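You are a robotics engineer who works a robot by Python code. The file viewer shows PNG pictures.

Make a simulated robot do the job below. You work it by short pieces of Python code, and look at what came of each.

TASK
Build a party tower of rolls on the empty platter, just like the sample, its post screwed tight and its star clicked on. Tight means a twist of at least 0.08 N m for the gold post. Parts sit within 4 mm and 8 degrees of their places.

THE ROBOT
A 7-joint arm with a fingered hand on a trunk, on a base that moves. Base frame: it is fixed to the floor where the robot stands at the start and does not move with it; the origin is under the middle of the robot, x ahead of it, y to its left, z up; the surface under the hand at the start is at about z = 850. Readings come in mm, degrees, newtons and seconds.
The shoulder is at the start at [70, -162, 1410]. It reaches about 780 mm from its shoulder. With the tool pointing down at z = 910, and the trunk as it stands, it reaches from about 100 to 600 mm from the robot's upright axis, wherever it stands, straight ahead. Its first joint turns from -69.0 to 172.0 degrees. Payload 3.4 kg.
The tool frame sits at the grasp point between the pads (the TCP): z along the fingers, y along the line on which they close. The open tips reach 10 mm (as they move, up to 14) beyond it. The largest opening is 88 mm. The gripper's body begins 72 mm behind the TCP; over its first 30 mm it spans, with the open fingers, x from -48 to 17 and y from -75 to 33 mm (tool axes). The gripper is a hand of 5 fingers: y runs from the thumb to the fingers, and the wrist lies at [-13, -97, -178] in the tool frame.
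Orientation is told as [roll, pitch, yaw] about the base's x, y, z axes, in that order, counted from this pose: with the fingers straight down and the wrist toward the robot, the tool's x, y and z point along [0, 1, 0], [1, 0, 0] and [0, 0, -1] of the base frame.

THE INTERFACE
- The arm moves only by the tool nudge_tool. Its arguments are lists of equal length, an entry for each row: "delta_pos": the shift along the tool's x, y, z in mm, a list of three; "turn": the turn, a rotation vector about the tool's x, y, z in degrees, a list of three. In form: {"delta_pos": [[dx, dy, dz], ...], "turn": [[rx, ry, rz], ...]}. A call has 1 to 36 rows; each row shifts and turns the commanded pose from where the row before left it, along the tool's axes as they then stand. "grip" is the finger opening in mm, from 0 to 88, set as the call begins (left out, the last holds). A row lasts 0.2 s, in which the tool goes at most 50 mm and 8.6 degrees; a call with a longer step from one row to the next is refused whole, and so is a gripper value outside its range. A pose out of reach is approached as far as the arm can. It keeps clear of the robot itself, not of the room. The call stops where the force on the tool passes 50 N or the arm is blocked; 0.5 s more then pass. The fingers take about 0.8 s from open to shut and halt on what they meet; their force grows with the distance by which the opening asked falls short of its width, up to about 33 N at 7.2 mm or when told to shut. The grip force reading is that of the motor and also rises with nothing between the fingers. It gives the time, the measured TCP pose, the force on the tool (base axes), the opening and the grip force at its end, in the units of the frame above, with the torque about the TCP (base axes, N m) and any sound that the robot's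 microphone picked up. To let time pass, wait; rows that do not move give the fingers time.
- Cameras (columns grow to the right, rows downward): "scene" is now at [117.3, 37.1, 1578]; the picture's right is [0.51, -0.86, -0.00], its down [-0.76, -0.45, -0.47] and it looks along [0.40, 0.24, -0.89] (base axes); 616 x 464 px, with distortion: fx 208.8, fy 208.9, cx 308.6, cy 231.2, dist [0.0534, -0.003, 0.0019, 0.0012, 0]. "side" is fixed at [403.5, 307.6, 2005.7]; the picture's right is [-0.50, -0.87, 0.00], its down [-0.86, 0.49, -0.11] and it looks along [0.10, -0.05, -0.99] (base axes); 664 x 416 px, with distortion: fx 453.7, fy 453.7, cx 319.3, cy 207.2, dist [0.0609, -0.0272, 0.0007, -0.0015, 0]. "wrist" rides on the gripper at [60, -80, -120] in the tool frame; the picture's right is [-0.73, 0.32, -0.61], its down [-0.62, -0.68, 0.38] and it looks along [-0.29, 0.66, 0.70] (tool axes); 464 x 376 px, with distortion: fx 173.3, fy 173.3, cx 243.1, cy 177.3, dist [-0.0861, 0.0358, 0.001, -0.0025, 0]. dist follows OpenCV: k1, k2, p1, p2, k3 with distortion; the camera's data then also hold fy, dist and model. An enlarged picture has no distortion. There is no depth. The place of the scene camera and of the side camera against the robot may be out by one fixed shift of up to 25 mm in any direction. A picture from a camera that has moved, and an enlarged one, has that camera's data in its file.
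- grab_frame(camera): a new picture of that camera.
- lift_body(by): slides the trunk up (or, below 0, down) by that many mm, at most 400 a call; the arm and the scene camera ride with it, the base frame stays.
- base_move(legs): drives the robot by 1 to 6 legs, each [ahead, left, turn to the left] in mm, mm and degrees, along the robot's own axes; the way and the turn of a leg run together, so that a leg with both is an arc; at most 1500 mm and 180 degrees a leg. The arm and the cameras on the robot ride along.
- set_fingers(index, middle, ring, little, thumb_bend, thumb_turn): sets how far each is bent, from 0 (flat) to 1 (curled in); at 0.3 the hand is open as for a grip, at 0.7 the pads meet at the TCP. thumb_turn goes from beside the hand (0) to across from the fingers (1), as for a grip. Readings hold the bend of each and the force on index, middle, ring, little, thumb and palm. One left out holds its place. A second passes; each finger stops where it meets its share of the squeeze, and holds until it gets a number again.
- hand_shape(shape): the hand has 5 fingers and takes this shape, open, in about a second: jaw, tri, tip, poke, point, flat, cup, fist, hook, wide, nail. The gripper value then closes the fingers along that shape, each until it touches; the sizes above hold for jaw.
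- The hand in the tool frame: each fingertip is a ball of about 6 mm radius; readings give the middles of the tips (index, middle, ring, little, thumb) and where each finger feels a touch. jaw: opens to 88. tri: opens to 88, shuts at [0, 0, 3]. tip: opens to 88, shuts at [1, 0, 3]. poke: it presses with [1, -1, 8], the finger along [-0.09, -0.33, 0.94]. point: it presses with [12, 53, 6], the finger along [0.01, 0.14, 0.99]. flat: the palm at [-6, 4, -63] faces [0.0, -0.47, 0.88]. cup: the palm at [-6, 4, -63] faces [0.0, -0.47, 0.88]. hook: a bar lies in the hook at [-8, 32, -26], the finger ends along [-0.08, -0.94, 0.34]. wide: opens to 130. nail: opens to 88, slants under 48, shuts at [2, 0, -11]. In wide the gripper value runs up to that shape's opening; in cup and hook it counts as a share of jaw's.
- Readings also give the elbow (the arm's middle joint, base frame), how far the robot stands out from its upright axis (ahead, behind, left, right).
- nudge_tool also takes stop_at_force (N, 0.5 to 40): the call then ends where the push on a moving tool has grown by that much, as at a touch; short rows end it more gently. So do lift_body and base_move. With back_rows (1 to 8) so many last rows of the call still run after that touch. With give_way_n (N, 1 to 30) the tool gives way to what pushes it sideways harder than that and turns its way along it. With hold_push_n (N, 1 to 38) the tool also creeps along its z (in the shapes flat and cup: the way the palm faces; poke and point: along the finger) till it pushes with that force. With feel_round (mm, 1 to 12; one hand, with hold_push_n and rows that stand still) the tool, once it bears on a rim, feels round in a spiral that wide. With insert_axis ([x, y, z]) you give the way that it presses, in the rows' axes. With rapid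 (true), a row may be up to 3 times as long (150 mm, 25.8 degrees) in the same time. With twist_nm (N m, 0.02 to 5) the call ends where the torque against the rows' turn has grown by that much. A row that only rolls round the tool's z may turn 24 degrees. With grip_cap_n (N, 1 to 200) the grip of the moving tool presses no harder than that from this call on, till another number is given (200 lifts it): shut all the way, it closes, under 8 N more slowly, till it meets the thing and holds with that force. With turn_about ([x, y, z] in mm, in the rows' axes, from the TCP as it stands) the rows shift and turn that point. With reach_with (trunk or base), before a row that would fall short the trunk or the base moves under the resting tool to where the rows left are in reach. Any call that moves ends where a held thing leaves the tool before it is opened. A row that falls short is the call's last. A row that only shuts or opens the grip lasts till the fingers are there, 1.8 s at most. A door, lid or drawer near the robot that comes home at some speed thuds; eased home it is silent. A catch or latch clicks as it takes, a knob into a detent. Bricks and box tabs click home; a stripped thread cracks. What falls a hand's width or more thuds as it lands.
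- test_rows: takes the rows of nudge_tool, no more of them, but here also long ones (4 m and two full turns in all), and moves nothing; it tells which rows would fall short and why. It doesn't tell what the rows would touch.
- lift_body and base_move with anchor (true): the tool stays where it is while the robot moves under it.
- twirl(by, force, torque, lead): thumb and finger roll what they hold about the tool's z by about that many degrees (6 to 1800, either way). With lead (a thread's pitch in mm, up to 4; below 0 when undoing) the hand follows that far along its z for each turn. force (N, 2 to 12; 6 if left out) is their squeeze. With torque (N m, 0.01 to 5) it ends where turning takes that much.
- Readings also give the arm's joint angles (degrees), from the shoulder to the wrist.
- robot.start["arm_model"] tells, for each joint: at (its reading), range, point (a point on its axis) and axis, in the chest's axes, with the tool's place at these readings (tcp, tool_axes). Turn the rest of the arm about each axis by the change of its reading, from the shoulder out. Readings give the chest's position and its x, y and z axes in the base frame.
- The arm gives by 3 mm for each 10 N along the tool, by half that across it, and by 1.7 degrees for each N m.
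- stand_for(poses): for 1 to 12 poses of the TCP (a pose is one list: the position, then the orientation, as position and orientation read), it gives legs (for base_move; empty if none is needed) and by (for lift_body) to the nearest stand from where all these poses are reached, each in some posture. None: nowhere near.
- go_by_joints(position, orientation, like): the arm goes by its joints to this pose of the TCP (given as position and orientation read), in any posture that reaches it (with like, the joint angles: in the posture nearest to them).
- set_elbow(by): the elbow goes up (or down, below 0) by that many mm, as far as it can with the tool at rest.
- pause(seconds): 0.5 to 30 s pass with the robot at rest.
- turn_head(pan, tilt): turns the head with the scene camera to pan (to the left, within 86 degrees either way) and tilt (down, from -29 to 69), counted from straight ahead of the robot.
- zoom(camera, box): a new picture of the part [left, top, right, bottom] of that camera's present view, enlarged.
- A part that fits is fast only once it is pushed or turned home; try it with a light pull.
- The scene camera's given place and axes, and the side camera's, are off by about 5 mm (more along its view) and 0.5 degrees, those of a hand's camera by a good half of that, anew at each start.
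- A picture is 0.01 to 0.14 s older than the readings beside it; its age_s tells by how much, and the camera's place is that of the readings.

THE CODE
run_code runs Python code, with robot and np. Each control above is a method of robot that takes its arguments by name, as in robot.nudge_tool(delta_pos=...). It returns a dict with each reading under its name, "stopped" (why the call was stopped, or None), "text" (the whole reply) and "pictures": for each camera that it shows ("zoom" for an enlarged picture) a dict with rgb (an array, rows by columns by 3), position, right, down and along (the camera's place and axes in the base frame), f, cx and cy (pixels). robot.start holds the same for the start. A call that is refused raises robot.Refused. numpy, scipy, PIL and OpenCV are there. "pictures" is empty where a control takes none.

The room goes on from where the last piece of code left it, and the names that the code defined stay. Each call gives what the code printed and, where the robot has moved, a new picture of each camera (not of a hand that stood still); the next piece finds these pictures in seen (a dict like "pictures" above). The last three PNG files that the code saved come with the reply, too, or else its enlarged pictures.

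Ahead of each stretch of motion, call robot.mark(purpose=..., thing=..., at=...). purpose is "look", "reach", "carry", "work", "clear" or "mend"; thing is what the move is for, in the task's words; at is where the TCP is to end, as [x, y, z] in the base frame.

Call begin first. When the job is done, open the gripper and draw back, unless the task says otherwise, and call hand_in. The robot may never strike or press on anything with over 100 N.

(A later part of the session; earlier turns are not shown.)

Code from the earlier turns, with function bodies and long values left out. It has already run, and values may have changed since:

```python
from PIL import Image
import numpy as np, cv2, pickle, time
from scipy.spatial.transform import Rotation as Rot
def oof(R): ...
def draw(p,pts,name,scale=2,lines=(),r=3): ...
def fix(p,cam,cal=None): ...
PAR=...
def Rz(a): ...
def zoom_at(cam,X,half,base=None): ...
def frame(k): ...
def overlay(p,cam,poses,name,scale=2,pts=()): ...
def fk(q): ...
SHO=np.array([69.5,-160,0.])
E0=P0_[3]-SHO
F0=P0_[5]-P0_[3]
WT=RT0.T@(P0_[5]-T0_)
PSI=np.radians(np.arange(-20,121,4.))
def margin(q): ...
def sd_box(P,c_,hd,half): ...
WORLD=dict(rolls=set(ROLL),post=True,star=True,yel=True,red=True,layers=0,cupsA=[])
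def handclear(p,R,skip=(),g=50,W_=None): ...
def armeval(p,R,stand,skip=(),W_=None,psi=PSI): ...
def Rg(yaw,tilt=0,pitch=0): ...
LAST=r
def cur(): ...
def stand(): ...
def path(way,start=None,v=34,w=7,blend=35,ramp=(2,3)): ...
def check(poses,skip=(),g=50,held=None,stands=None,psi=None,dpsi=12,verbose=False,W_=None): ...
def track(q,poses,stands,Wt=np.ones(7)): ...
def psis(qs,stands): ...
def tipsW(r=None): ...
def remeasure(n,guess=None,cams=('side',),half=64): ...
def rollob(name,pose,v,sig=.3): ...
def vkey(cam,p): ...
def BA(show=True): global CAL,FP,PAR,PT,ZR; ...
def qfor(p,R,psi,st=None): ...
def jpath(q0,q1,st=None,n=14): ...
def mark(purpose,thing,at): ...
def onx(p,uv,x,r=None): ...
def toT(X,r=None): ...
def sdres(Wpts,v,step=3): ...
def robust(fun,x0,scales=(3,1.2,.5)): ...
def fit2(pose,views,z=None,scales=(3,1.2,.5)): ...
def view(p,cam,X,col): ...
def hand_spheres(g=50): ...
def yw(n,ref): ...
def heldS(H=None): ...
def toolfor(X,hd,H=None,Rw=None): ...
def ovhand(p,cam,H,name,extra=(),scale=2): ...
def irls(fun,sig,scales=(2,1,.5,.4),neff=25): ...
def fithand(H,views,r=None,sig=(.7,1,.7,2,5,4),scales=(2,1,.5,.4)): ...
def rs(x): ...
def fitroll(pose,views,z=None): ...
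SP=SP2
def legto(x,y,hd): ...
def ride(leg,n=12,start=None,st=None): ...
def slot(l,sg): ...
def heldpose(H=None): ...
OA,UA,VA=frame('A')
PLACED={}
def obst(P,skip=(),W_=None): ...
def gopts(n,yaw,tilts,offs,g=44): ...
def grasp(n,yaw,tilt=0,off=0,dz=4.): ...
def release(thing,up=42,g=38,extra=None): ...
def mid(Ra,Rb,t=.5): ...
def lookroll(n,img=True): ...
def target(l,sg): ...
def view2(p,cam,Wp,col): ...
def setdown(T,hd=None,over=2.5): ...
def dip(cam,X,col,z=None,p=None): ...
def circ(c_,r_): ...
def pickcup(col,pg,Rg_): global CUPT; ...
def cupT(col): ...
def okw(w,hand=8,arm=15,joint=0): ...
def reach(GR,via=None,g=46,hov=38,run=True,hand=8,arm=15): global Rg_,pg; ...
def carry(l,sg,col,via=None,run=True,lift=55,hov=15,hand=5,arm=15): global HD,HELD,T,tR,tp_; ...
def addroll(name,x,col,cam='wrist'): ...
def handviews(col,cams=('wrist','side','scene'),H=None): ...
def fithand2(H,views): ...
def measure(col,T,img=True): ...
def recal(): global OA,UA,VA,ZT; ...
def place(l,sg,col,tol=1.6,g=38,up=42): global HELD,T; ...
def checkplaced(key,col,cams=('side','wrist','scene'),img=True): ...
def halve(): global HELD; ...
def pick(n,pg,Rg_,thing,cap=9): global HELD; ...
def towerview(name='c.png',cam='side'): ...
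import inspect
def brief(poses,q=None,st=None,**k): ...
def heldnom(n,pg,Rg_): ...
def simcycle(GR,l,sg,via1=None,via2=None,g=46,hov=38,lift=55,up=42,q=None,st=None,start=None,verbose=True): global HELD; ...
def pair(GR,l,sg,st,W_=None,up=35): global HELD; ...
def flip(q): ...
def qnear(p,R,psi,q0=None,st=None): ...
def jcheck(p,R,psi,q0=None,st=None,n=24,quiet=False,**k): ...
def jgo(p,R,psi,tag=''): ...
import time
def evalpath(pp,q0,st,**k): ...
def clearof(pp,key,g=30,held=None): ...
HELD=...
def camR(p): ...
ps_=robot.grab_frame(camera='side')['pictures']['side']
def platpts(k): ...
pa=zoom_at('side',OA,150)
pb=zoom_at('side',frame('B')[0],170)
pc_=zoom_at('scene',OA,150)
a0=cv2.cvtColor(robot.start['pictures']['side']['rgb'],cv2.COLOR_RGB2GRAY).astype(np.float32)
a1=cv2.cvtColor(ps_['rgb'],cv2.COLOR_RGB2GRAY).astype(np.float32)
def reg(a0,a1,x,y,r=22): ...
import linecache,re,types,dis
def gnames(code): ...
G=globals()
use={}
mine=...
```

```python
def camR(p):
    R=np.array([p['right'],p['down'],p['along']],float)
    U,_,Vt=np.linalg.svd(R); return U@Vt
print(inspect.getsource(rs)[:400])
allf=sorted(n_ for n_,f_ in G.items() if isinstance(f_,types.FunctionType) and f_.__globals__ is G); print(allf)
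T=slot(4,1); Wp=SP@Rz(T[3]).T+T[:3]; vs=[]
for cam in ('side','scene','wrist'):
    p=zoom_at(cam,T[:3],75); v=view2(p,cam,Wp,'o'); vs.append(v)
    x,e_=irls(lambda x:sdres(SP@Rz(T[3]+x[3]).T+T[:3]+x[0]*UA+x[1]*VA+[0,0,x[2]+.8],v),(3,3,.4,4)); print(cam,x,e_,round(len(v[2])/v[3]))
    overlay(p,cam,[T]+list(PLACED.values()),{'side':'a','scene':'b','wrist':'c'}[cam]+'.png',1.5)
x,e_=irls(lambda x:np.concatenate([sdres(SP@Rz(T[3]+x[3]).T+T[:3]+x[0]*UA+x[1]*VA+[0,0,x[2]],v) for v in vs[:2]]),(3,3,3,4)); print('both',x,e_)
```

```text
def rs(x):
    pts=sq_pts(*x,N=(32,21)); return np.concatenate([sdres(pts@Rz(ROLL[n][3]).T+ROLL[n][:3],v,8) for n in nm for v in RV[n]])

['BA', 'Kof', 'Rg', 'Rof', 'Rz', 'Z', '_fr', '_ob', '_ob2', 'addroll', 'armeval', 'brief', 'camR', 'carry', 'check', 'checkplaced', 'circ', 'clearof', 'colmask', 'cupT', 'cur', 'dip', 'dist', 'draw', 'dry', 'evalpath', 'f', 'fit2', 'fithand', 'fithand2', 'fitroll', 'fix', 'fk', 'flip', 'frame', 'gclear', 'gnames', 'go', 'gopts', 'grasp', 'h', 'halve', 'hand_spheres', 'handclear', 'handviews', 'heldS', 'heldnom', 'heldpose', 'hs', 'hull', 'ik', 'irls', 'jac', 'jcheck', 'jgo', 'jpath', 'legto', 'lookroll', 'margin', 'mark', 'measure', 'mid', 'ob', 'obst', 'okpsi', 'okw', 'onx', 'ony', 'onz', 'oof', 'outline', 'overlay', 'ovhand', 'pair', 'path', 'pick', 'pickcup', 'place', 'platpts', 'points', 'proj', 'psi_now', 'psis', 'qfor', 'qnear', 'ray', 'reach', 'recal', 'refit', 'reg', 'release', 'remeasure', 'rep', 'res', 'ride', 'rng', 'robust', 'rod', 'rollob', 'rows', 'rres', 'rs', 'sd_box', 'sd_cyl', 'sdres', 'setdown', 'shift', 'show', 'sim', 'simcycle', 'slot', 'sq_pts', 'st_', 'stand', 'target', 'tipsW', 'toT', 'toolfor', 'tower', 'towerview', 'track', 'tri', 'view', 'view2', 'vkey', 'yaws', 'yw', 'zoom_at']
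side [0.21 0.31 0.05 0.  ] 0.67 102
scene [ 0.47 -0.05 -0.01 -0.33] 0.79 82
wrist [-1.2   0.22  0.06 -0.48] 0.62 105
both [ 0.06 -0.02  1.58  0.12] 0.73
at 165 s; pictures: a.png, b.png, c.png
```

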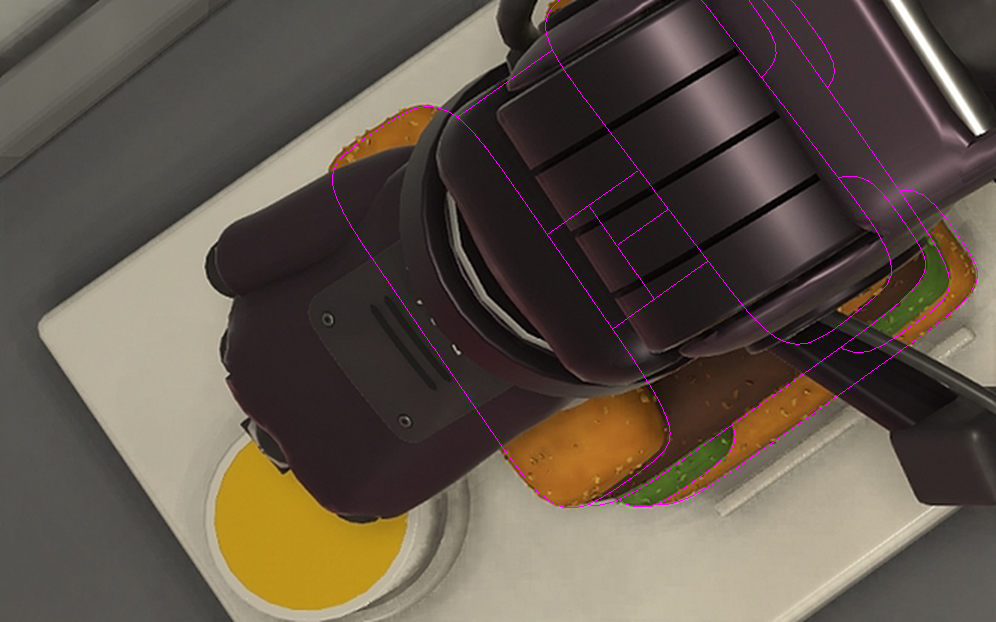

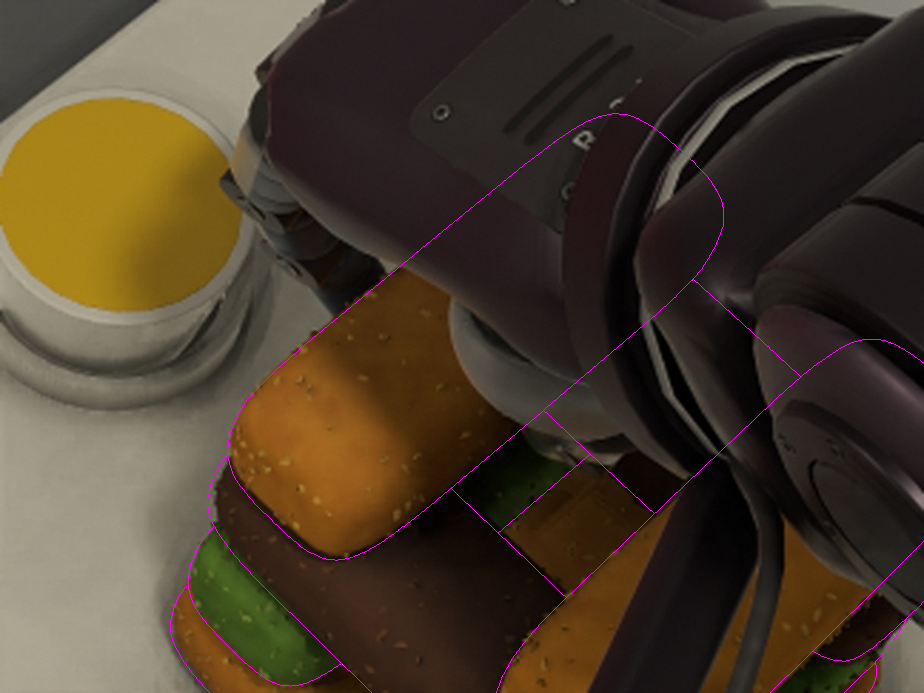

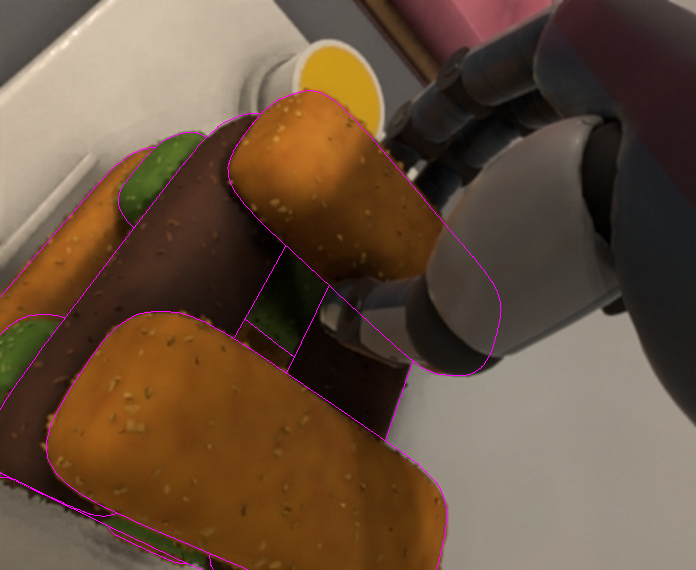

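```python
PROTECT={n_:G[n_] for n_ in allf if n_ not in('f',)}
release('orange roll, layer 4',up=42,g=36); PLACED['s4+']=slot(4,1); checkplaced('s4+','o',img=False)
GR=('g4',yw('g4',0),15,0); pg,Rg_=grasp(*GR); print(pg,oof(Rg_),handclear(pg,Rg_,('g4',),46)[:3])
ev=armeval(pg,Rg_,stand(),('g4',))
for i in range(0,len(PSI),3): print(round(np.degrees(PSI[i])),np.round(ev['q'][i]),round(ev['jm'][i]),round(ev['cl'][i]),ev['cw'][i],round(ev['sc'][i]))
```

```text
release t 167.4 p [601.4, 585.6, 1004.3] o [-15.2, 0.6, 95.2] F [0.2, 0.6, 0.1] gap 34.9 gf 0.1 ff [0.0, 0.0, 0.1, 0.0, 0.0, 0.1] | q [46.9, 14.8, -81.3, 80.9, 34.8, -43.4, -1.8] psi 72.0 stand [ 199.8  300.7   25.  1448. ]  
   extra {"joints allow a turn about the tool's z of": [80.0, -80.0]}
  placed s4+ side [ 0.06  0.74 -0.    0.77] 0.82 78
  placed s4+ wrist [ 0.83  0.51 -0.19 -0.2 ] 0.6 168
  placed s4+ scene [ 0.83  1.   -0.03  1.62] 0.69 127
[ 376.91 -174.37  875.77] [ 15.     0.   -27.23] [(34.7, 'table', 21), (42.4, 'g3', 27), (45.7, 'platterB', 18)]
-20 [-13.  18. 128.  44.  41. -74. -83.] 7 72 wallR 55
-8 [-17.  16. 118.  44.  51. -70. -79.] 11 72 wallR 50
4 [-21.  14. 107.  44.  61. -66. -76.] 15 72 wallR 45
16 [-25.  14.  97.  44.  71. -62. -74.] 19 72 wallR 41
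28 [-29.  13.  87.  44.  81. -57. -73.] 24 72 wallR 38
40 [-34.  14.  77.  44.  92. -52. -72.] 29 72 wallR 36
52 [-38.  15.  66.  44. 104. -47. -73.] 28 72 wallR 36
64 [-41.  17.  56.  44. 116. -43. -76.] 25 72 wallR 37
76 [-45.  20.  46.  44. 130. -39. -80.] 21 72 wallR 39
88 [-48.  23.  36.  44. 146. -35. -86.] 18 72 wallR 43
100 [-50.  27.  25.  44. 164. -33. -94.] 0 72 wallR 47
112 [ -52.   31.   15.   44. -178.  -33. -103.] -14 72 wallR 51
at 167 s; pictures: scene, wrist, side, 639_zoom.png, 641_zoom.png, 643_zoom.png
```

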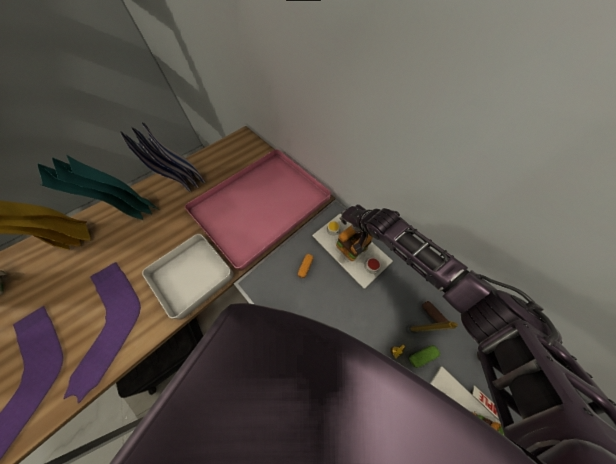

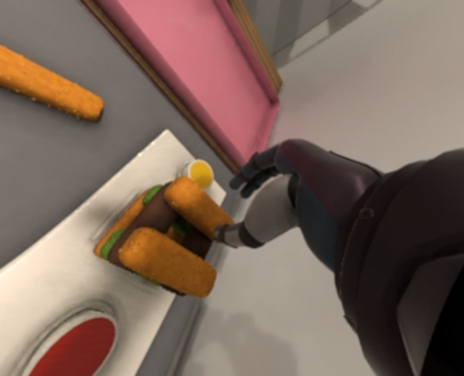

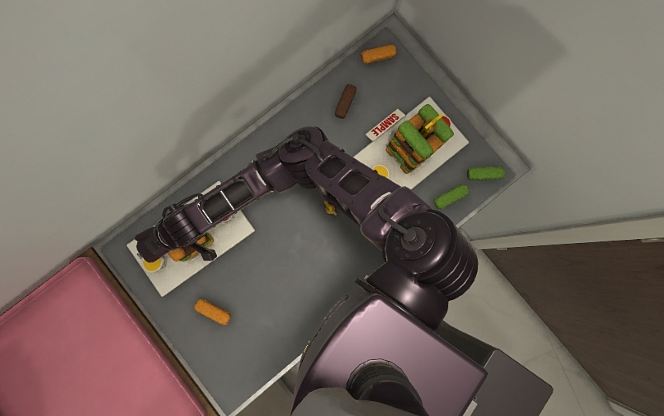

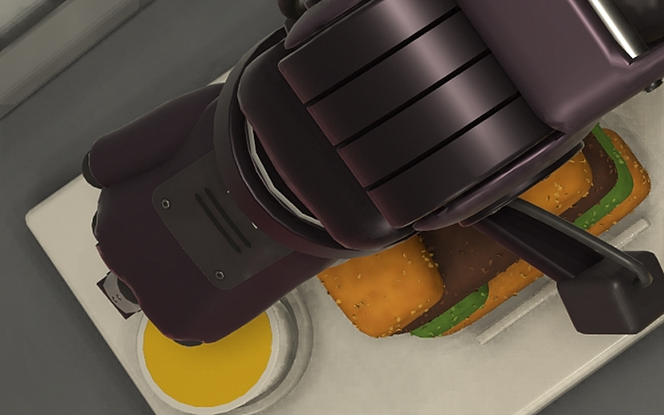

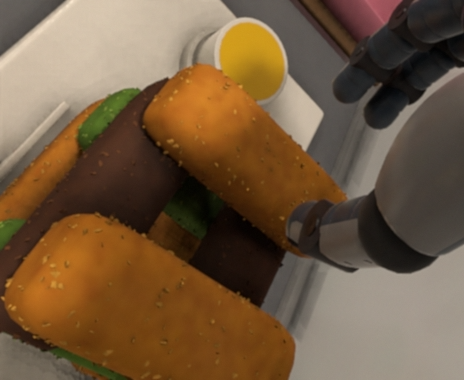

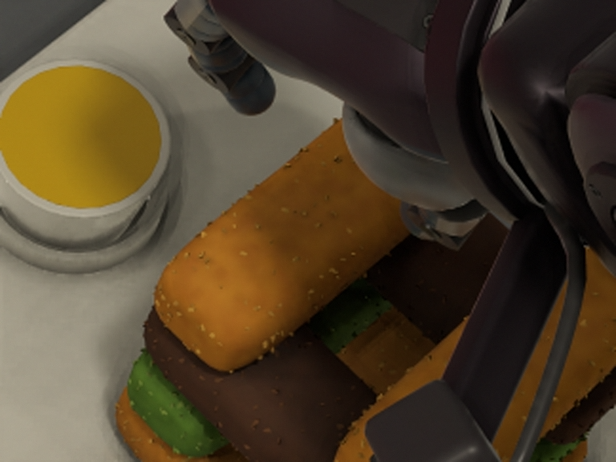

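```python
p0,Rc=cur(); q0=np.array(LAST['joint angles'])
for (x1,y1,x2,y2,zv) in ((480,380,400,60,1000),(470,330,390,20,980),(450,330,380,20,960)):
  for t1,t2 in ((.4,.85),(.3,.7),(.5,1.)):
    pp=path([(np.array([x1,y1,zv+15.]),mid(Rc,Rg_,t1)),(np.array([x2,y2,zv*1.]),mid(Rc,Rg_,t2)),(pg+[0,0,70],Rg_),(pg+[0,0,38],Rg_)],v=42,w=7.5,blend=50)
    qs,w=evalpath(pp,q0,stand(),g=46,dpsi=8); print(x1,y1,zv,t1,len(pp),np.round(qs[-1]),w)
for hz in (45,90):
    for psi in (10,30,50,70):
        print(hz,psi,end=' '); q1,w,jp=jcheck(pg+[0,0,hz],Rg_,psi,g=46)
```

```text
480 380 1000 0.4 24 [-55.  58. -42.  60. -92. -50. 222.] {'hand': (22.9, 'g4', 23, 23), 'arm': (47.5, 'sstar', 6), 'joint': (-49.6, 7, 23), 'self': (58.6, 0), 'dq': 16.7, 'q6': 42, 'psi': (52, 148, 148)}
480 380 1000 0.3 23 [-55.  58. -42.  60. -92. -50. 222.] {'hand': (22.9, 'g4', 23, 22), 'arm': (42.3, 'sstar', 6), 'joint': (-49.6, 7, 22), 'self': (59.1, 0), 'dq': 14.6, 'q6': 45, 'psi': (58, 148, 148)}
480 380 1000 0.5 26 [-55.  58. -42.  60. -92. -50. 222.] {'hand': (22.9, 'g4', 23, 25), 'arm': (58.7, 'sstar', 7), 'joint': (-49.6, 7, 25), 'self': (47.6, 14), 'dq': 17.6, 'q6': 40, 'psi': (42, 148, 148)}
470 330 980 0.4 23 [-55.  58. -42.  60. -92. -50. 222.] {'hand': (20.9, 's4+', 19, 1), 'arm': (44.3, 'sstar', 6), 'joint': (-49.6, 7, 22), 'self': (59.1, 0), 'dq': 14.3, 'q6': 43, 'psi': (58, 148, 148)}
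470 330 980 0.3 23 [-55.  58. -42.  60. -92. -50. 222.] {'hand': (20.6, 's4+', 19, 1), 'arm': (43.5, 'sstar', 5), 'joint': (-49.6, 7, 22), 'self': (59.4, 0), 'dq': 15.4, 'q6': 44, 'psi': (64, 148, 148)}
470 330 980 0.5 25 [-55.  58. -42.  60. -92. -50. 222.] {'hand': (21.1, 's4+', 19, 1), 'arm': (47.4, 'sstar', 6), 'joint': (-49.6, 7, 24), 'self': (55.7, 12), 'dq': 15.6, 'q6': 40, 'psi': (50, 148, 148)}
450 330 960 0.4 23 [-55.  58. -42.  60. -92. -50. 222.] {'hand': (18.2, 's4+', 19, 1), 'arm': (48.1, 'sstar', 5), 'joint': (-49.6, 7, 22), 'self': (55.0, 10), 'dq': 13.7, 'q6': 44, 'psi': (54, 148, 148)}
450 330 960 0.3 23 [-55.  58. -42.  60. -92. -50. 222.] {'hand': (17.9, 's4+', 19, 1), 'arm': (43.2, 'sstar', 6), 'joint': (-49.6, 7, 22), 'self': (59.2, 0), 'dq': 15.2, 'q6': 44, 'psi': (60, 148, 148)}
450 330 960 0.5 25 [-55.  58. -42.  60. -92. -50. 222.] {'hand': (17.7, 's4-', 23, 3), 'arm': (53.1, 'sstar', 6), 'joint': (-49.6, 7, 24), 'self': (40.5, 12), 'dq': 15.3, 'q6': 39, 'psi': (46, 148, 148)}
45 10 [-23.   9. 104.  62.  61. -72. -64.] {'hand': (-65.8, 'sample', 1, 18), 'arm': (-64.3, 'sample', 18), 'joint': (9.5, 6), 'self': (34.8, 23), 'zmin': 882, 'tilt': 25}
45 30 [-32.   8.  88.  62.  76. -61. -59.] {'hand': (-66.1, 'sample', 1, 18), 'arm': (-60.1, 'sample', 18), 'joint': (19.8, 6), 'self': (26.3, 23), 'zmin': 862, 'tilt': 31}
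45 50 [-42.   9.  72.  62.  92. -50. -58.] {'hand': (-53.6, 'sample', 5, 19), 'arm': (-37.4, 'post', 11), 'joint': (24.3, 1), 'self': (23.6, 23), 'zmin': 846, 'tilt': 36}
45 70 [-50.  13.  56.  62. 111. -39. -61.] {'hand': (-41.5, 'post', 0, 12), 'arm': (-43.3, 'post', 12), 'joint': (15.6, 1), 'self': (26.9, 23), 'zmin': 836, 'tilt': 40}
90 10 [-23.   6. 106.  75.  59. -79. -56.] {'hand': (-59.6, 'sample', 1, 18), 'arm': (-42.4, 'sstar', 18), 'joint': (2.3, 6), 'self': (28.5, 23), 'zmin': 920, 'tilt': 27}
90 30 [-34.   4.  91.  75.  73. -67. -50.] {'hand': (-64.3, 'sample', 1, 18), 'arm': (-62.1, 'sample', 18), 'joint': (14.3, 6), 'self': (19.6, 23), 'zmin': 895, 'tilt': 33}
90 50 [-45.   6.  75.  75.  86. -54. -47.] {'hand': (-55.2, 'sample', 9, 19), 'arm': (-35.2, 'post', 12), 'joint': (20.8, 1), 'self': (16.1, 23), 'zmin': 875, 'tilt': 38}
90 70 [-56.  10.  60.  75. 102. -41. -49.] {'hand': (-31.5, 'post', 0, 12), 'arm': (-33.1, 'post', 12), 'joint': (10.4, 1), 'self': (20.2, 23), 'zmin': 861, 'tilt': 42}
at 167 s; pictures: none, as the robot has not moved
```

```python
def wmin(w,hand=0): return min(w['hand'][0]+hand,w['arm'][0]-5,w.get('held',(99,))[0]+hand,w['self'][0]+15,w['joint'][0]*3+10) if 'far' not in w else -99
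def tcplen(pp): P=np.array([p for p,R in pp]); return float(np.linalg.norm(np.diff(P,axis=0),axis=1).sum())
rngs=np.random.default_rng(0); out=[]; t0=time.time()
while time.time()-t0<45:
    M=np.array([rngs.uniform(330,470),rngs.uniform(-20,330),rngs.uniform(960,1060)]); RM=Rg(rngs.uniform(-10,70),rngs.uniform(0,20))
    pp=path([(p0*.6+M*.4+[0,0,15],mid(Rc,RM,.4)),(M,RM)],v=42,w=7.5,blend=50)
    qs,w=evalpath(pp[2:],q0,stand(),g=46,dpsi=6)
    if wmin(w)<18: continue
    for psi in (15,35,55):
        q1,w2,jp=jcheck(pg+[0,0,55],Rg_,psi,q0=qs[-1],n=12,quiet=True,g=46)
        if w2['zmin']>905: out.append((round(min(wmin(w),wmin(w2))),round(tcplen(pp)+tcplen(jp)),round(np.abs(q1-qs[-1]).max()),len(pp),psi,np.round(M),np.round(oof(RM)),w['psi'],w2))
out.sort(key=lambda o:-min(o[0],30)+o[1]/40+o[2]/10)
print(len(out))
for o in out[:10]: print(o)
```

```text
Traceback (most recent call last):
  File "code120", line 10, in <module>
    q1,w2,jp=jcheck(pg+[0,0,55],Rg_,psi,q0=qs[-1],n=12,quiet=True,g=46)
             ~~~~~~^^^^^^^^^^^^^^^^^^^^^^^^^^^^^^^^^^^^^^^^^^^^^^^^^^^^
  File "code103", line 12, in jcheck
    w['zmin']=round(min(x[0][2] for x in jp)); w['tilt']=round(max(np.degrees(np.arccos(-x[1][2,2])) for x in jp))
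                                                         ~~~~~^^^^^^^^^^^^^^^^^^^^^^^^^^^^^^^^^^^^^^^^^^^^^^^^^^^^
ValueError: cannot convert float NaN to integer
at 167 s; pictures: none, as the robot has not moved
```

```python
def jcheck(p,R,psi,q0=None,st=None,n=24,quiet=False,**k):
    import io,contextlib
    st=st or stand(); q0=LAST['joint angles'] if q0 is None else q0; q1=qnear(p,R,psi,q0,st); jp,jps=jpath(q0,q1,st,n)
    with contextlib.redirect_stdout(io.StringIO()): w=check(jp,stands=[st]*n,psi=jps,dpsi=3,**k)
    w['joint']=(round(float(margin(q1).min()),1),int(margin(q1).argmin())+1)
    w['zmin']=round(min(x[0][2] for x in jp)); w['tilt']=round(max(np.degrees(np.arccos(np.clip(-x[1][2,2],-1,1))) for x in jp))
    P=np.array([x[0] for x in jp]); d_=P[-1]-P[0]; t_=np.clip((P-P[0])@d_/max(d_@d_,1e-6),0,1); w['bulge']=round(float(np.linalg.norm(P-P[0]-t_[:,None]*d_,axis=1).max()))
    if not quiet: print(np.round(q1),w)
    return q1,w,jp
PROTECT['jcheck']=jcheck
out=[]; t0=time.time()
while time.time()-t0<45:
    M=np.array([rngs.uniform(330,470),rngs.uniform(-20,330),rngs.uniform(960,1060)]); RM=Rg(rngs.uniform(-10,70),rngs.uniform(0,20))
    pp=path([(p0*.6+M*.4+[0,0,15],mid(Rc,RM,.4)),(M,RM)],v=42,w=7.5,blend=50)
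    qs,w=evalpath(pp[2:],q0,stand(),g=46,dpsi=6)
    if wmin(w)<18 or w['psi'][1]>110: continue
    for psi in (15,35,55):
        q1,w2,jp=jcheck(pg+[0,0,55],Rg_,psi,q0=qs[-1],n=12,quiet=True,g=46)
        if w2['zmin']>905: out.append((round(min(wmin(w),wmin(w2))),round(tcplen(pp)+tcplen(jp)),round(np.abs(q1-qs[-1]).max()),len(pp),psi,np.round(M),np.round(oof(RM)),w['psi'],w2))
out.sort(key=lambda o:-min(o[0],30)+o[1]/40+o[2]/10)
print(len(out))
for o in out[:10]: print(o)
```

```text
68
(-6, 1355, 161, 12, 15, array([ 447.,  245., 1029.]), array([16.,  0., 63.]), (70, 110, 110), {'hand': (-5.7, 'post', 11, 1), 'arm': (14.6, 'sstar', 8), 'joint': (10.4, 6), 'self': (30.8, 11), 'zmin': 931, 'tilt': 18, 'bulge': 362})
(-13, 1470, 154, 14, 15, array([ 445.,  185., 1008.]), array([ 1.,  0., 10.]), (60, 104, 104), {'hand': (-12.8, 'sstar', 13, 8), 'arm': (-8.4, 'sstar', 7), 'joint': (10.4, 6), 'self': (29.8, 11), 'zmin': 931, 'tilt': 50, 'bulge': 379})
(-25, 1067, 153, 14, 15, array([ 430.,  275., 1028.]), array([12.,  0., 20.]), (56, 68, 68), {'hand': (-24.4, 'sstar', 13, 8), 'arm': (-19.9, 'sstar', 7), 'joint': (10.4, 6), 'self': (30.8, 11), 'zmin': 931, 'tilt': 19, 'bulge': 237})
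(-23, 1190, 159, 11, 15, array([468., 266., 972.]), array([ 5.,  0., 58.]), (68, 92, 92), {'hand': (-14.6, 'sstar', 13, 8), 'arm': (-17.6, 'sstar', 7), 'joint': (10.4, 6), 'self': (30.8, 11), 'zmin': 931, 'tilt': 15, 'bulge': 302})
(-28, 1122, 149, 13, 15, array([ 443.,  298., 1035.]), array([17.,  0., 30.]), (60, 76, 76), {'hand': (-28.0, 'sstar', 13, 8), 'arm': (-8.8, 'sstar', 7), 'joint': (10.4, 6), 'self': (30.8, 11), 'zmin': 931, 'tilt': 17, 'bulge': 271})
(-27, 1169, 149, 11, 15, array([434., 278., 974.]), array([16.,  0., 46.]), (66, 88, 88), {'hand': (-19.3, 'sstar', 13, 8), 'arm': (-21.7, 'sstar', 7), 'joint': (10.4, 6), 'self': (30.8, 11), 'zmin': 931, 'tilt': 16, 'bulge': 295})
(-25, 1326, 135, 13, 15, array([423., 211., 968.]), array([15.,  0., 37.]), (66, 108, 108), {'hand': (-25.3, 'sstar', 13, 7), 'arm': (-18.1, 'sstar', 5), 'joint': (10.4, 6), 'self': (29.8, 11), 'zmin': 931, 'tilt': 35, 'bulge': 341})
(-27, 1215, 145, 12, 35, array([ 447.,  245., 1029.]), array([16.,  0., 63.]), (70, 110, 110), {'hand': (-15.1, 'post', 5, 2), 'arm': (-21.9, 'sstar', 7), 'joint': (21.4, 6), 'self': (23.0, 11), 'zmin': 931, 'tilt': 16, 'bulge': 295})
(-21, 1346, 174, 11, 15, array([ 467.,  275., 1002.]), array([19.,  0., 68.]), (72, 102, 102), {'hand': (-21.4, 'wallB', 22, 5), 'arm': (-15.5, 'sstar', 8), 'joint': (10.4, 6), 'self': (30.8, 11), 'zmin': 931, 'tilt': 19, 'bulge': 354})
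(-24, 1379, 147, 15, 15, array([ 454.,  256., 1016.]), array([11.,  0.,  8.]), (56, 66, 66), {'hand': (-19.8, 'sstar', 13, 8), 'arm': (-18.7, 'sstar', 7), 'joint': (10.4, 6), 'self': (29.8, 11), 'zmin': 931, 'tilt': 51, 'bulge': 372})
at 167 s; pictures: none, as the robot has not moved
```

```python
for psi in (90,105,120,135,150,165):
    a=qfor(pg+[0,0,55],Rg_,psi)
    for qq in (a,flip(a)):
        if margin(qq).min()<2: continue
        jp,jps=jpath(q0,qq,stand(),16); print(psi,np.round(qq),end=' '); check(jp,stands=[stand()]*16,psi=jps,dpsi=2,g=46); print('    zmin',round(min(x[0][2] for x in jp)),np.round(jp[8][0]))
```

```text
90 [-59.  19.  41.  66. 134. -29. -68.] 16 rows {'hand': (-25.1, 'scups', 21, 12), 'arm': (-2.2, 'post', 7), 'joint': (6.5, 1, 15), 'self': (33.6, 15)}
    zmin 838 [520. 380. 875.]
90 [-59.  19.  41.  66. -46.  29. 112.] 16 rows {'hand': (-40.5, 'sample', 9, 12), 'arm': (-2.1, 'post', 7), 'joint': (6.4, 5, 10), 'self': (33.6, 15)}
    zmin 835 [633. 323. 864.]
at 167 s; pictures: none, as the robot has not moved
```

```python
ARMR=np.r_[[50]*5,48,44,42,42,42,44,48]
def fastcheck(qs,poses,st,g=46,held=None,skip=(),W_=None):
    x,y,hd,z=st; Rb=Rz(hd); o=np.array([x,y,z]); t=np.linspace(0,1,7)[:,None]; C=[]
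    for q in qs:
        p,R,P,A=fk(q); El=P[3]; W=p+R@WT; C.append(np.vstack([SHO+(El-SHO)*t[2:],El+(W-El)*t]))
    C=np.array(C); selfc=(np.minimum(sd_box(C,np.array([40,0,-20]),0,np.array([115,80,90])),sd_box(C,np.array([-110,0,-500]),0,np.array([90,125,500])))-ARMR+8).min(1)
    W2=dict(W_ or WORLD); W2['rolls']=(); D=obst(C@Rb.T+o,skip,W2); arm=np.stack([(v_-ARMR).min(1) for v_ in D.values()],1); ak=list(D)
    S=hand_spheres(g); 
    if held is not None: S=np.vstack([S,held])
    Hs=np.array([S[:,:3]@R.T+p for p,R in poses]); D=obst(Hs,skip,W_); hand=np.stack([(v_-S[:,3]).min(1) for v_ in D.values()],1); hk=list(D)
    Hc=(Hs-o)@Rb; hself=(np.minimum(sd_box(Hc,np.array([40,0,-20]),0,np.array([115,80,90])),sd_box(Hc,np.array([-110,0,-500]),0,np.array([90,125,500])))-S[:,3]).min(1)
    return dict(arm=arm.min(1),armw=[ak[i] for i in arm.argmin(1)],hand=hand.min(1),handw=[hk[i] for i in hand.argmin(1)],self=np.minimum(selfc,hself),joint=margin(np.array(qs)).min(1))
def polyposes(way,start,n):
    """fixed number of samples along the blended path (for optimisation)"""
    return path(way,start=start,v=44,w=7.6,blend=60)
def optroute(q0,start,pre,post,st,init,g=46,held=None,tmax=40,psirange=None,want=dict(arm=40,hand=35,self=25,joint=12),seed=0,maxtilt=50,W_=None,endq=None,q6min=22,verbose=True):
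    rg=np.random.default_rng(seed); nv=len(init); x0=np.concatenate([np.r_[p,[0,0,0]] for p,R in init]); sig=np.tile([35,45,35,12,12,15],nv).astype(float)
    ends=np.array([start[0],post[-1][0]])
    def build(x):
        way=list(pre)+[(x[6*i:6*i+3],Rot.from_rotvec(x[6*i+3:6*i+6],degrees=True).as_matrix()@init[i][1]) for i in range(nv)]+list(post)
        return path(way,start=start,v=44,w=7.6,blend=55)
    def cost(x):
        pp=build(x); qs=track(q0,pp,[st]*len(pp)); c=fastcheck(qs,pp,st,g,held,W_=W_); P=np.array([p for p,R in pp])
        dend=np.linalg.norm(P[:,None]-ends[None],axis=2).min(1); hw=np.minimum(want['hand'],8+dend*.3)
        dq=np.abs(np.diff(np.vstack([q0,qs]),axis=0)); err=max(np.linalg.norm(Rz(st[2])@fk(qs[i])[0]+[st[0],st[1],st[3]]-P[i]) for i in range(0,len(pp),2))
        J=len(pp)*.6+tcplen([start]+pp)/60+dq.sum()/60+np.maximum(0,dq.max(1)-14).sum()*.4+err*.5
        J+=np.maximum(0,want['arm']-c['arm']).max()*.6+np.maximum(0,hw-c['hand']).max()*.8+np.maximum(0,want['self']-c['self']).max()*.4+np.maximum(0,want['joint']-c['joint'][2:]).max()*1.
        J+=np.maximum(0,q6min-np.abs(qs[2:,5])).max()*.4+max(0,max(np.degrees(np.arccos(np.clip(-R[2,2],-1,1))) for p,R in pp)-maxtilt)*.3+max(0,len(pp)-36)*3
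        if endq is not None: J+=endq(qs[-1])
        return J,pp,qs,c
    best=cost(x0)+(x0,); mean=x0.copy(); t0=time.time(); it=0
    while time.time()-t0<tmax:
        X=mean+sig*rg.standard_normal((14,len(x0))); Rs_=[cost(x)+(x,) for x in X]; Rs_.sort(key=lambda r:r[0])
        if Rs_[0][0]<best[0]: best=Rs_[0]
        el=np.array([r[4] for r in Rs_[:4]]+[best[4]]); sig=np.maximum(.8*sig+.2*np.sqrt(((el-mean)**2).mean(0)),np.tile([3,3,3,1,1,1],nv)); mean=el.mean(0); it+=1
    J,pp,qs,c,x=best
    if verbose: report(pp,qs,c,q0); print('J',round(J,1),'it',it,'via',np.round(x.reshape(-1,6)))
    return pp,qs,[(x[6*i:6*i+3],Rot.from_rotvec(x[6*i+3:6*i+6],degrees=True).as_matrix()@init[i][1]) for i in range(nv)]
def report(pp,qs,c,q0,full=False):
    dq=np.abs(np.diff(np.vstack([q0,qs]),axis=0)); ia,ih=c['arm'].argmin(),c['hand'].argmin()
    print(len(pp),'rows len',round(tcplen(pp)),'arm',round(c['arm'][ia]),c['armw'][ia],ia,'hand',round(c['hand'][ih]),c['handw'][ih],ih,'self',round(c['self'].min()),'joint',round(c['joint'].min()),'dq',round(dq.max()),'q6',round(np.abs(qs[:,5]).min()),'qend',np.round(qs[-1]))
    if full:
        for i,(p,R) in enumerate(pp): print(i,np.round(p),np.round(oof(R)),np.round(qs[i]),round(c['arm'][i]),c['armw'][i],round(c['hand'][i]),c['handw'][i],round(c['self'][i]))
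init=[(np.array([600,330,1150.]),Rg(40,5,0)),(np.array([500,-40,1200.]),Rg(-20,10,0))]
for pit in (20,-20): print(pit,np.round(Rg(0,0,pit)[:,2],2))
init=[(np.array([620,330,1180.]),Rg(40,5,-25)),(np.array([520,-60,1220.]),Rg(-25,10,-30))]
pp,qs,vv=optroute(q0,cur(),[],[(pg+[0,0,80],Rg_),(pg+[0,0,40],Rg_)],stand(),init,tmax=50)
```

```text
20 [-0.34  0.   -0.94]
-20 [ 0.34  0.   -0.94]
33 rows len 1133 arm 70 sstar 6 hand 25 g4 32 self 17 joint -3 dq 11 q6 3 qend [-59.  23.  33.  61. -29.  27.  99.]
J 80.5 it 9 via [[ 612.  419. 1160.   15.  -23.   -9.]
 [ 551.  -94. 1271.  -13.  -20.   31.]]
at 167 s; pictures: none, as the robot has not moved
```

```python
for M,RM in ((np.array([500,380,1010.]),Rg(10,15)),(np.array([470,300,990.]),Rg(0,15)),(np.array([470,300,990.]),Rg(0,15,-15))):
  for psi in (-15,0,15,30):
    print(M,psi,end=' '); q1,w2,jp=jcheck(M,RM,psi,n=12,g=46)
    if w2['joint'][0]<0: continue
    pp=path([(np.array([440,150,970.]),mid(RM,Rg_,.3)),(np.array([400,-20,965.]),mid(RM,Rg_,.7)),(pg+[0,0,70],Rg_),(pg+[0,0,40],Rg_)],start=(M,RM),v=44,w=7.6,blend=55)
    qs=track(q1,pp,[stand()]*len(pp)); c=fastcheck(qs,pp,stand()); print('      ',end=''); report(pp,qs,c,q1)
```

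```text
[ 500.  380. 1010.] -15 [-31.  -7. -12. 127. -13. -58.  26.] {'hand': (27.9, 's4+', 27, 1), 'arm': (69.1, 'post', 2), 'joint': (16.3, 2), 'self': (-45.0, 11), 'zmin': 1005, 'tilt': 24, 'bulge': 129}
      16 rows len 577 arm 72 wallR 14 hand 13 sample 8 self -41 joint -10 dq 10 q6 3 qend [-66.  42.  -1.  61.  47.  31.  53.]
[ 500.  380. 1010.] 0 [-27.   5. -21. 127. -16. -62.  42.] {'hand': (22.5, 's4+', 27, 1), 'arm': (68.3, 'post', 2), 'joint': (16.7, 4), 'self': (3.4, 11), 'zmin': 1004, 'tilt': 19, 'bulge': 100}
      16 rows len 577 arm 72 wallR 15 hand 13 sample 8 self 10 joint -9 dq 10 q6 3 qend [-65.  36.   9.  61.  28.  27.  63.]
[ 500.  380. 1010.] 15 [-22.  16. -30. 127. -18. -66.  57.] {'hand': (21.3, 's4+', 27, 1), 'arm': (68.3, 'post', 2), 'joint': (14.9, 6), 'self': (43.5, 11), 'zmin': 998, 'tilt': 16, 'bulge': 75}
      16 rows len 577 arm 72 wallR 15 hand 13 sample 8 self 34 joint -8 dq 10 q6 3 qend [-63.  30.  21.  61.   1.  25.  80.]
[ 500.  380. 1010.] 30 [-14.  26. -42. 127. -19. -71.  71.] {'hand': (10.5, 's4+', 23, 2), 'arm': (66.4, 'post', 3), 'joint': (10.3, 6), 'self': (55.2, 0), 'zmin': 984, 'tilt': 15, 'bulge': 57}
      16 rows len 577 arm 72 wallR 15 hand 13 sample 8 self 63 joint -49 dq 19 q6 38 qend [-56.  58. -41.  61. -93. -50. 221.]
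[470. 300. 990.] -15 [-45.  -5.  -4. 129. -12. -46.  32.] {'hand': (27.3, 's4+', 27, 1), 'arm': (68.4, 'post', 2), 'joint': (14.6, 4), 'self': (-34.6, 10), 'zmin': 990, 'tilt': 30, 'bulge': 131}
      15 rows len 491 arm 72 wallR 13 hand 16 sample 7 self -31 joint -10 dq 10 q6 3 qend [-66.  41.   1.  61.  45.  31.  54.]
[470. 300. 990.] 0 [-43.   7. -13. 129. -20. -50.  51.] {'hand': (20.1, 's4+', 27, 1), 'arm': (68.3, 'post', 2), 'joint': (14.6, 4), 'self': (6.1, 10), 'zmin': 989, 'tilt': 24, 'bulge': 105}
      15 rows len 491 arm 72 wallR 14 hand 16 sample 7 self 11 joint -8 dq 10 q6 3 qend [-65.  35.  11.  61.  24.  27.  66.]
[470. 300. 990.] 15 [-39.  19. -22. 129. -26. -55.  67.] {'hand': (17.8, 's4+', 27, 1), 'arm': (67.1, 'post', 2), 'joint': (14.6, 4), 'self': (32.9, 11), 'zmin': 978, 'tilt': 19, 'bulge': 85}
      15 rows len 491 arm 72 wallR 13 hand 16 sample 7 self 32 joint -8 dq 10 q6 3 qend [-63.  29.  22.  61.  -2.  25.  83.]
[470. 300. 990.] 30 [-33.  30. -33. 129. -29. -62.  82.] {'hand': (2.2, 's4+', 23, 2), 'arm': (64.7, 'post', 2), 'joint': (14.6, 4), 'self': (52.3, 11), 'zmin': 959, 'tilt': 15, 'bulge': 71}
      15 rows len 491 arm 72 wallR 14 hand 16 sample 7 self 53 joint -49 dq 17 q6 34 qend [-56.  58. -41.  61. -92. -50. 221.]
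[470. 300. 990.] -15 [-48.   2. -13. 123. -48. -29.  68.] {'hand': (18.0, 's4+', 27, 1), 'arm': (68.5, 'post', 2), 'joint': (17.6, 1), 'self': (-18.8, 11), 'zmin': 988, 'tilt': 29, 'bulge': 107}
      15 rows len 491 arm 72 wallR 13 hand 19 sample 7 self -14 joint -5 dq 9 q6 1 qend [-62.  27.  25.  61. -10.  26.  88.]
[470. 300. 990.] 0 [-45.  14. -22. 123. -55. -40.  83.] {'hand': (13.7, 's4+', 27, 1), 'arm': (67.2, 'post', 2), 'joint': (21.2, 4), 'self': (8.3, 11), 'zmin': 974, 'tilt': 22, 'bulge': 86}
      15 rows len 491 arm 72 wallR 13 hand 19 sample 7 self 13 joint -5 dq 9 q6 2 qend [-57.  21.  38.  61. -39.  29. 105.]
[470. 300. 990.] 15 [-39.  25. -33. 123. -57. -52.  94.] {'hand': (-1.5, 's4+', 23, 2), 'arm': (64.6, 'post', 2), 'joint': (21.2, 4), 'self': (33.8, 11), 'zmin': 951, 'tilt': 21, 'bulge': 76}
      15 rows len 491 arm 72 wallR 14 hand 19 sample 7 self 33 joint -49 dq 13 q6 41 qend [-56.  58. -41.  61. -92. -50. 221.]
[470. 300. 990.] 30 [-30.  34. -46. 123. -56. -64. 103.] {'hand': (-13.5, 's4+', 23, 2), 'arm': (61.6, 'post', 3), 'joint': (17.4, 6), 'self': (52.7, 11), 'zmin': 933, 'tilt': 21, 'bulge': 73}
      15 rows len 491 arm 72 wallR 14 hand 19 sample 7 self 38 joint -49 dq 12 q6 45 qend [-56.  58. -41.  61. -92. -50. 221.]
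at 167 s; pictures: none, as the robot has not moved
```

```python
print(np.linalg.norm(E0),np.linalg.norm(F0),SHO,WT)
def cyc5(st,q,start,n,sg,xc=(470,405),verbose=False,tilt=15):
    global HELD
    GR=(n,yw(n,0),tilt,0); pg,Rg_=grasp(*GR); p0,Rc=start; res_=[]
    pp=path([(np.array([xc[0],290,1000.]),mid(Rc,Rg_,.55)),(np.array([xc[1],20,965.]),mid(Rc,Rg_,.9)),(pg+[0,0,70],Rg_),(pg+[0,0,38],Rg_)],start=start,v=44,w=7.6,blend=55)+[(pg+[0,0,19],Rg_),(pg,Rg_)]
    qs=track(q,pp,[st]*len(pp)); c=fastcheck(qs,pp,st,skip=(n,)); res_.append((pp,qs,c,q))
    H=heldnom(n,pg,Rg_); T=slot(5,sg); tp_,tR=toolfor(T[:3],T[3],H)
    pp2=path([(pg+[0,0,60],Rg_),(np.array([xc[1],20,975.]),mid(Rg_,tR,.3)),(np.array([xc[0],300,1020.]),mid(Rg_,tR,.8)),(tp_+[-10,-15,55],tR),(tp_+[0,0,15],tR)],start=(pg,Rg_),v=44,w=7.6,blend=40)+[(tp_,tR),(tp_+[0,0,35],tR)]
    qs2=track(qs[-1],pp2,[st]*len(pp2)); c2=fastcheck(qs2,pp2,st,g=30,skip=(n,)); res_.append((pp2,qs2,c2,qs[-1]))
    sc=[]
    for a,b,c,d in res_:
        if verbose: report(a,b,c,d)
        err=max(np.linalg.norm(Rz(st[2])@fk(b[i])[0]+[st[0],st[1],st[3]]-a[i][0]) for i in (len(a)-2,len(a)-1))
        sc.append((c['joint'].min()-err*3,c['arm'].min(),c['self'].min(),np.abs(b[:,5]).min()))
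    return np.min(sc,0),qs2[-1],pp2[-1]
out=[]; t0=time.time()
for x in (70,110,150):
  for y in (290,335):
    for hd in (-20,-8,5):
        st=(x,y,hd,stand()[3]); ps,ss=ride(legto(x,y,hd)); sc,q_,e_=cyc5(st,q0,ps[-1],'g4',-1)
        print(st[:3],np.round(ps[-1][0]),np.round(sc),np.round(q_))
print(time.time()-t0)
```

```text
309.996134743138 262.56685933867783 [  69.5 -160.     0. ] [ -12.58  -96.94 -177.82]
(70, 290, -20) [ 555.  207. 1004.] [-279.   72.  -90.    0.] [ 42. -25. -88.  61.   6. -58.  79.]
(70, 290, -8) [ 562.  310. 1004.] [-278.   72.  -64.    0.] [ 48. -47. -88.  -5.  33. -27.  59.]
(70, 290, 5) [ 545.  420. 1004.] [  1.  72. -25.   0.] [ 41. -19. -56.  46.  -1. -52.  66.]
(70, 335, -20) [ 555.  252. 1004.] [-212.   72.  -60.    4.] [  44.  -55. -285.   11.  239.  -22.   40.]
(70, 335, -8) [ 562.  355. 1004.] [ -7.  72. -36.   2.] [ 42. -24. -68.  42.   7. -48.  63.]
(70, 335, 5) [ 545.  465. 1004.] [10. 72. -2.  1.] [ 36.  -9. -56.  61.   1. -58.  63.]
(110, 290, -20) [ 595.  208. 1004.] [-118.   72.  -89.    1.] [ 41. -53. -90.   4.  17. -30.  67.]
(110, 290, -8) [ 602.  310. 1004.] [-14.  50. -48.   1.] [ 44. -29. -82.  40.  10. -50.  77.]
(110, 290, 5) [ 585.  420. 1004.] [  5.  72. -19.   2.] [ 34. -16. -58.  59.  -6. -60.  68.]
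(110, 335, -20) [ 595.  252. 1004.] [-16.  64. -58.   1.] [ 41. -32. -87.  42.  12. -48.  69.]
(110, 335, -8) [ 602.  355. 1004.] [  1.  62. -31.   1.] [ 33. -20. -65.  58.  -1. -57.  63.]
(110, 335, 5) [ 585.  465. 1004.] [ 7. 72.  7.  1.] [ 31.  -7. -57.  72.  -3. -64.  66.]
(150, 290, -20) [ 635.  208. 1004.] [-41.  62. -91.   0.] [ 37. -63. -81. -16.   4. -20.  69.]
(150, 290, -8) [ 642.  310. 1004.] [ -4.  36. -43.   0.] [ 32. -25. -73.  55.  -4. -59.  72.]
(150, 290, 5) [ 625.  420. 1004.] [  3.  67. -10.   3.] [ 28. -14. -60.  69. -10. -66.  70.]
(150, 335, -20) [ 635.  252. 1004.] [ -6.  44. -41.   2.] [ 29. -27. -78.  58.  -1. -57.  65.]
(150, 335, -8) [ 642.  355. 1004.] [  5.  48. -16.   0.] [ 26. -17. -66.  69.  -6. -63.  64.]
(150, 335, 5) [ 625.  465. 1004.] [ 4. 72. 14.  3.] [ 25.  -6. -59.  81.  -7. -69.  67.]
10.170560836791992
at 167 s; pictures: none, as the robot has not moved
```

```python
def jseg(qa,qb,st,n=10):
    qs=np.array([qa+(qb-qa)*t for t in np.linspace(0,1,n)]); Rb=Rz(st[2]); o=np.array([st[0],st[1],st[3]]); pp=[]
    for q in qs: p,R,_,_=fk(q); pp.append((Rb@p+o,Rb@R))
    P=np.array([p for p,R in pp]); d_=P[-1]-P[0]; t_=np.clip((P-P[0])@d_/max(d_@d_,1e-6),0,1)
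    return qs,pp,float(np.linalg.norm(P-P[0]-t_[:,None]*d_,axis=1).max()),float(min(P[0,2],P[-1,2])-P[:,2].min())
def jroute(qa,goal,st,psis_,g=46,held=None,tmax=25,seed=0,qm0=None,W_=None,verbose=True,hand=32,maxtilt=45,n=10):
    rg=np.random.default_rng(seed); qa=np.array(qa,float); Rb=Rz(st[2]); o=np.array([st[0],st[1],st[3]])
    def qb_of(ps): return qnear(goal[0],goal[1],float(np.clip(ps,*psis_)),qa,st)
    def cost(x):
        qm=x[:7]; qb=qb_of(x[7]); s1=jseg(qa,qm,st,n); s2=jseg(qm,qb,st,n); qs=np.vstack([s1[0],s2[0][1:]]); pp=s1[1]+s2[1][1:]
        c=fastcheck(qs,pp,st,g,held,W_=W_); P=np.array([p for p,R in pp]); dend=np.minimum(np.linalg.norm(P-P[0],axis=1),np.linalg.norm(P-P[-1],axis=1)); hw=np.minimum(hand,12+dend*.25)
        J=(np.abs(qm-qa).max()+np.abs(qb-qm).max())/12+(np.abs(qm-qa).sum()+np.abs(qb-qm).sum())/80+tcplen(pp)/70
        J+=np.maximum(0,40-c['arm']).max()*.6+np.maximum(0,hw-c['hand']).max()*.8+np.maximum(0,25-c['self']).max()*.4+np.maximum(0,10-c['joint'][1:]).max()
        J+=sum(max(0,s_[2]-150)*.1+max(0,s_[3]-30)*.3 for s_ in(s1,s2))+max(0,max(np.degrees(np.arccos(np.clip(-R[2,2],-1,1))) for p,R in pp)-maxtilt)*.3
        return J,pp,qs,c,(s1[2:],s2[2:])
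    ps0=np.mean(psis_); mean=np.r_[(qa+qb_of(ps0))/2 if qm0 is None else qm0,ps0]; sig=np.r_[[18]*7,15.]; best=cost(mean)+(mean,); t0=time.time(); it=0
    while time.time()-t0<tmax and sig.max()>.8:
        X=mean+sig*rg.standard_normal((24,8)); Rs_=sorted([cost(x)+(x,) for x in X],key=lambda r:r[0])
        if Rs_[0][0]<best[0]: best=Rs_[0]
        el=np.array([r[-1] for r in Rs_[:5]]+[best[-1]]); sig=.75*sig+.25*np.sqrt(((el-mean)**2).mean(0)); mean=el.mean(0); it+=1
    J,pp,qs,c,bs,x=best
    if verbose: report(pp,qs,c,qa); print('   J',round(J,1),'it',it,'qm',np.round(x[:7]),'psi',round(float(np.clip(x[7],*psis_))),'M',np.round(pp[n-1][0]),np.round(oof(pp[n-1][1])),'bulge/sink',np.round(bs))
    return x[:7],qs[-1],pp[n-1],(pp,qs,c)
r1=jroute(q0,(pg+[0,0,50],Rg_),stand(),(10,75),qm0=np.array([-30,15,-10,120,20,-55,0.]),tmax=20)
r2=jroute(q0,(pg+[0,0,50],Rg_),stand(),(10,75),qm0=np.array([20,12,10,115,50,-60,-32.]),tmax=20)
```

```text
19 rows len 910 arm 66 post 5 hand 19 s4+ 1 self 22 joint 4 dq 12 q6 37 qend [-53.  14.  52.  64. 115. -37. -61.]
   J 46.1 it 32 qm [-62.  14.  21. 107.  84. -52. -61.] psi 75 M [324. 123. 944.] [27.  6. 44.] bulge/sink [[95. 28.]
 [33.  9.]]
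19 rows len 1085 arm 42 post 4 hand 28 s4+ 0 self 24 joint 19 dq 15 q6 43 qend [-35.   7.  84.  64.  79. -59. -57.]
   J 38.1 it 34 qm [-35.  33.  53. 121.  79. -62. -53.] psi 35 M [ 665.   57. 1176.] [-19. -17.  54.] bulge/sink [[56.  0.]
 [92.  0.]]
at 167 s; pictures: none, as the robot has not moved
```

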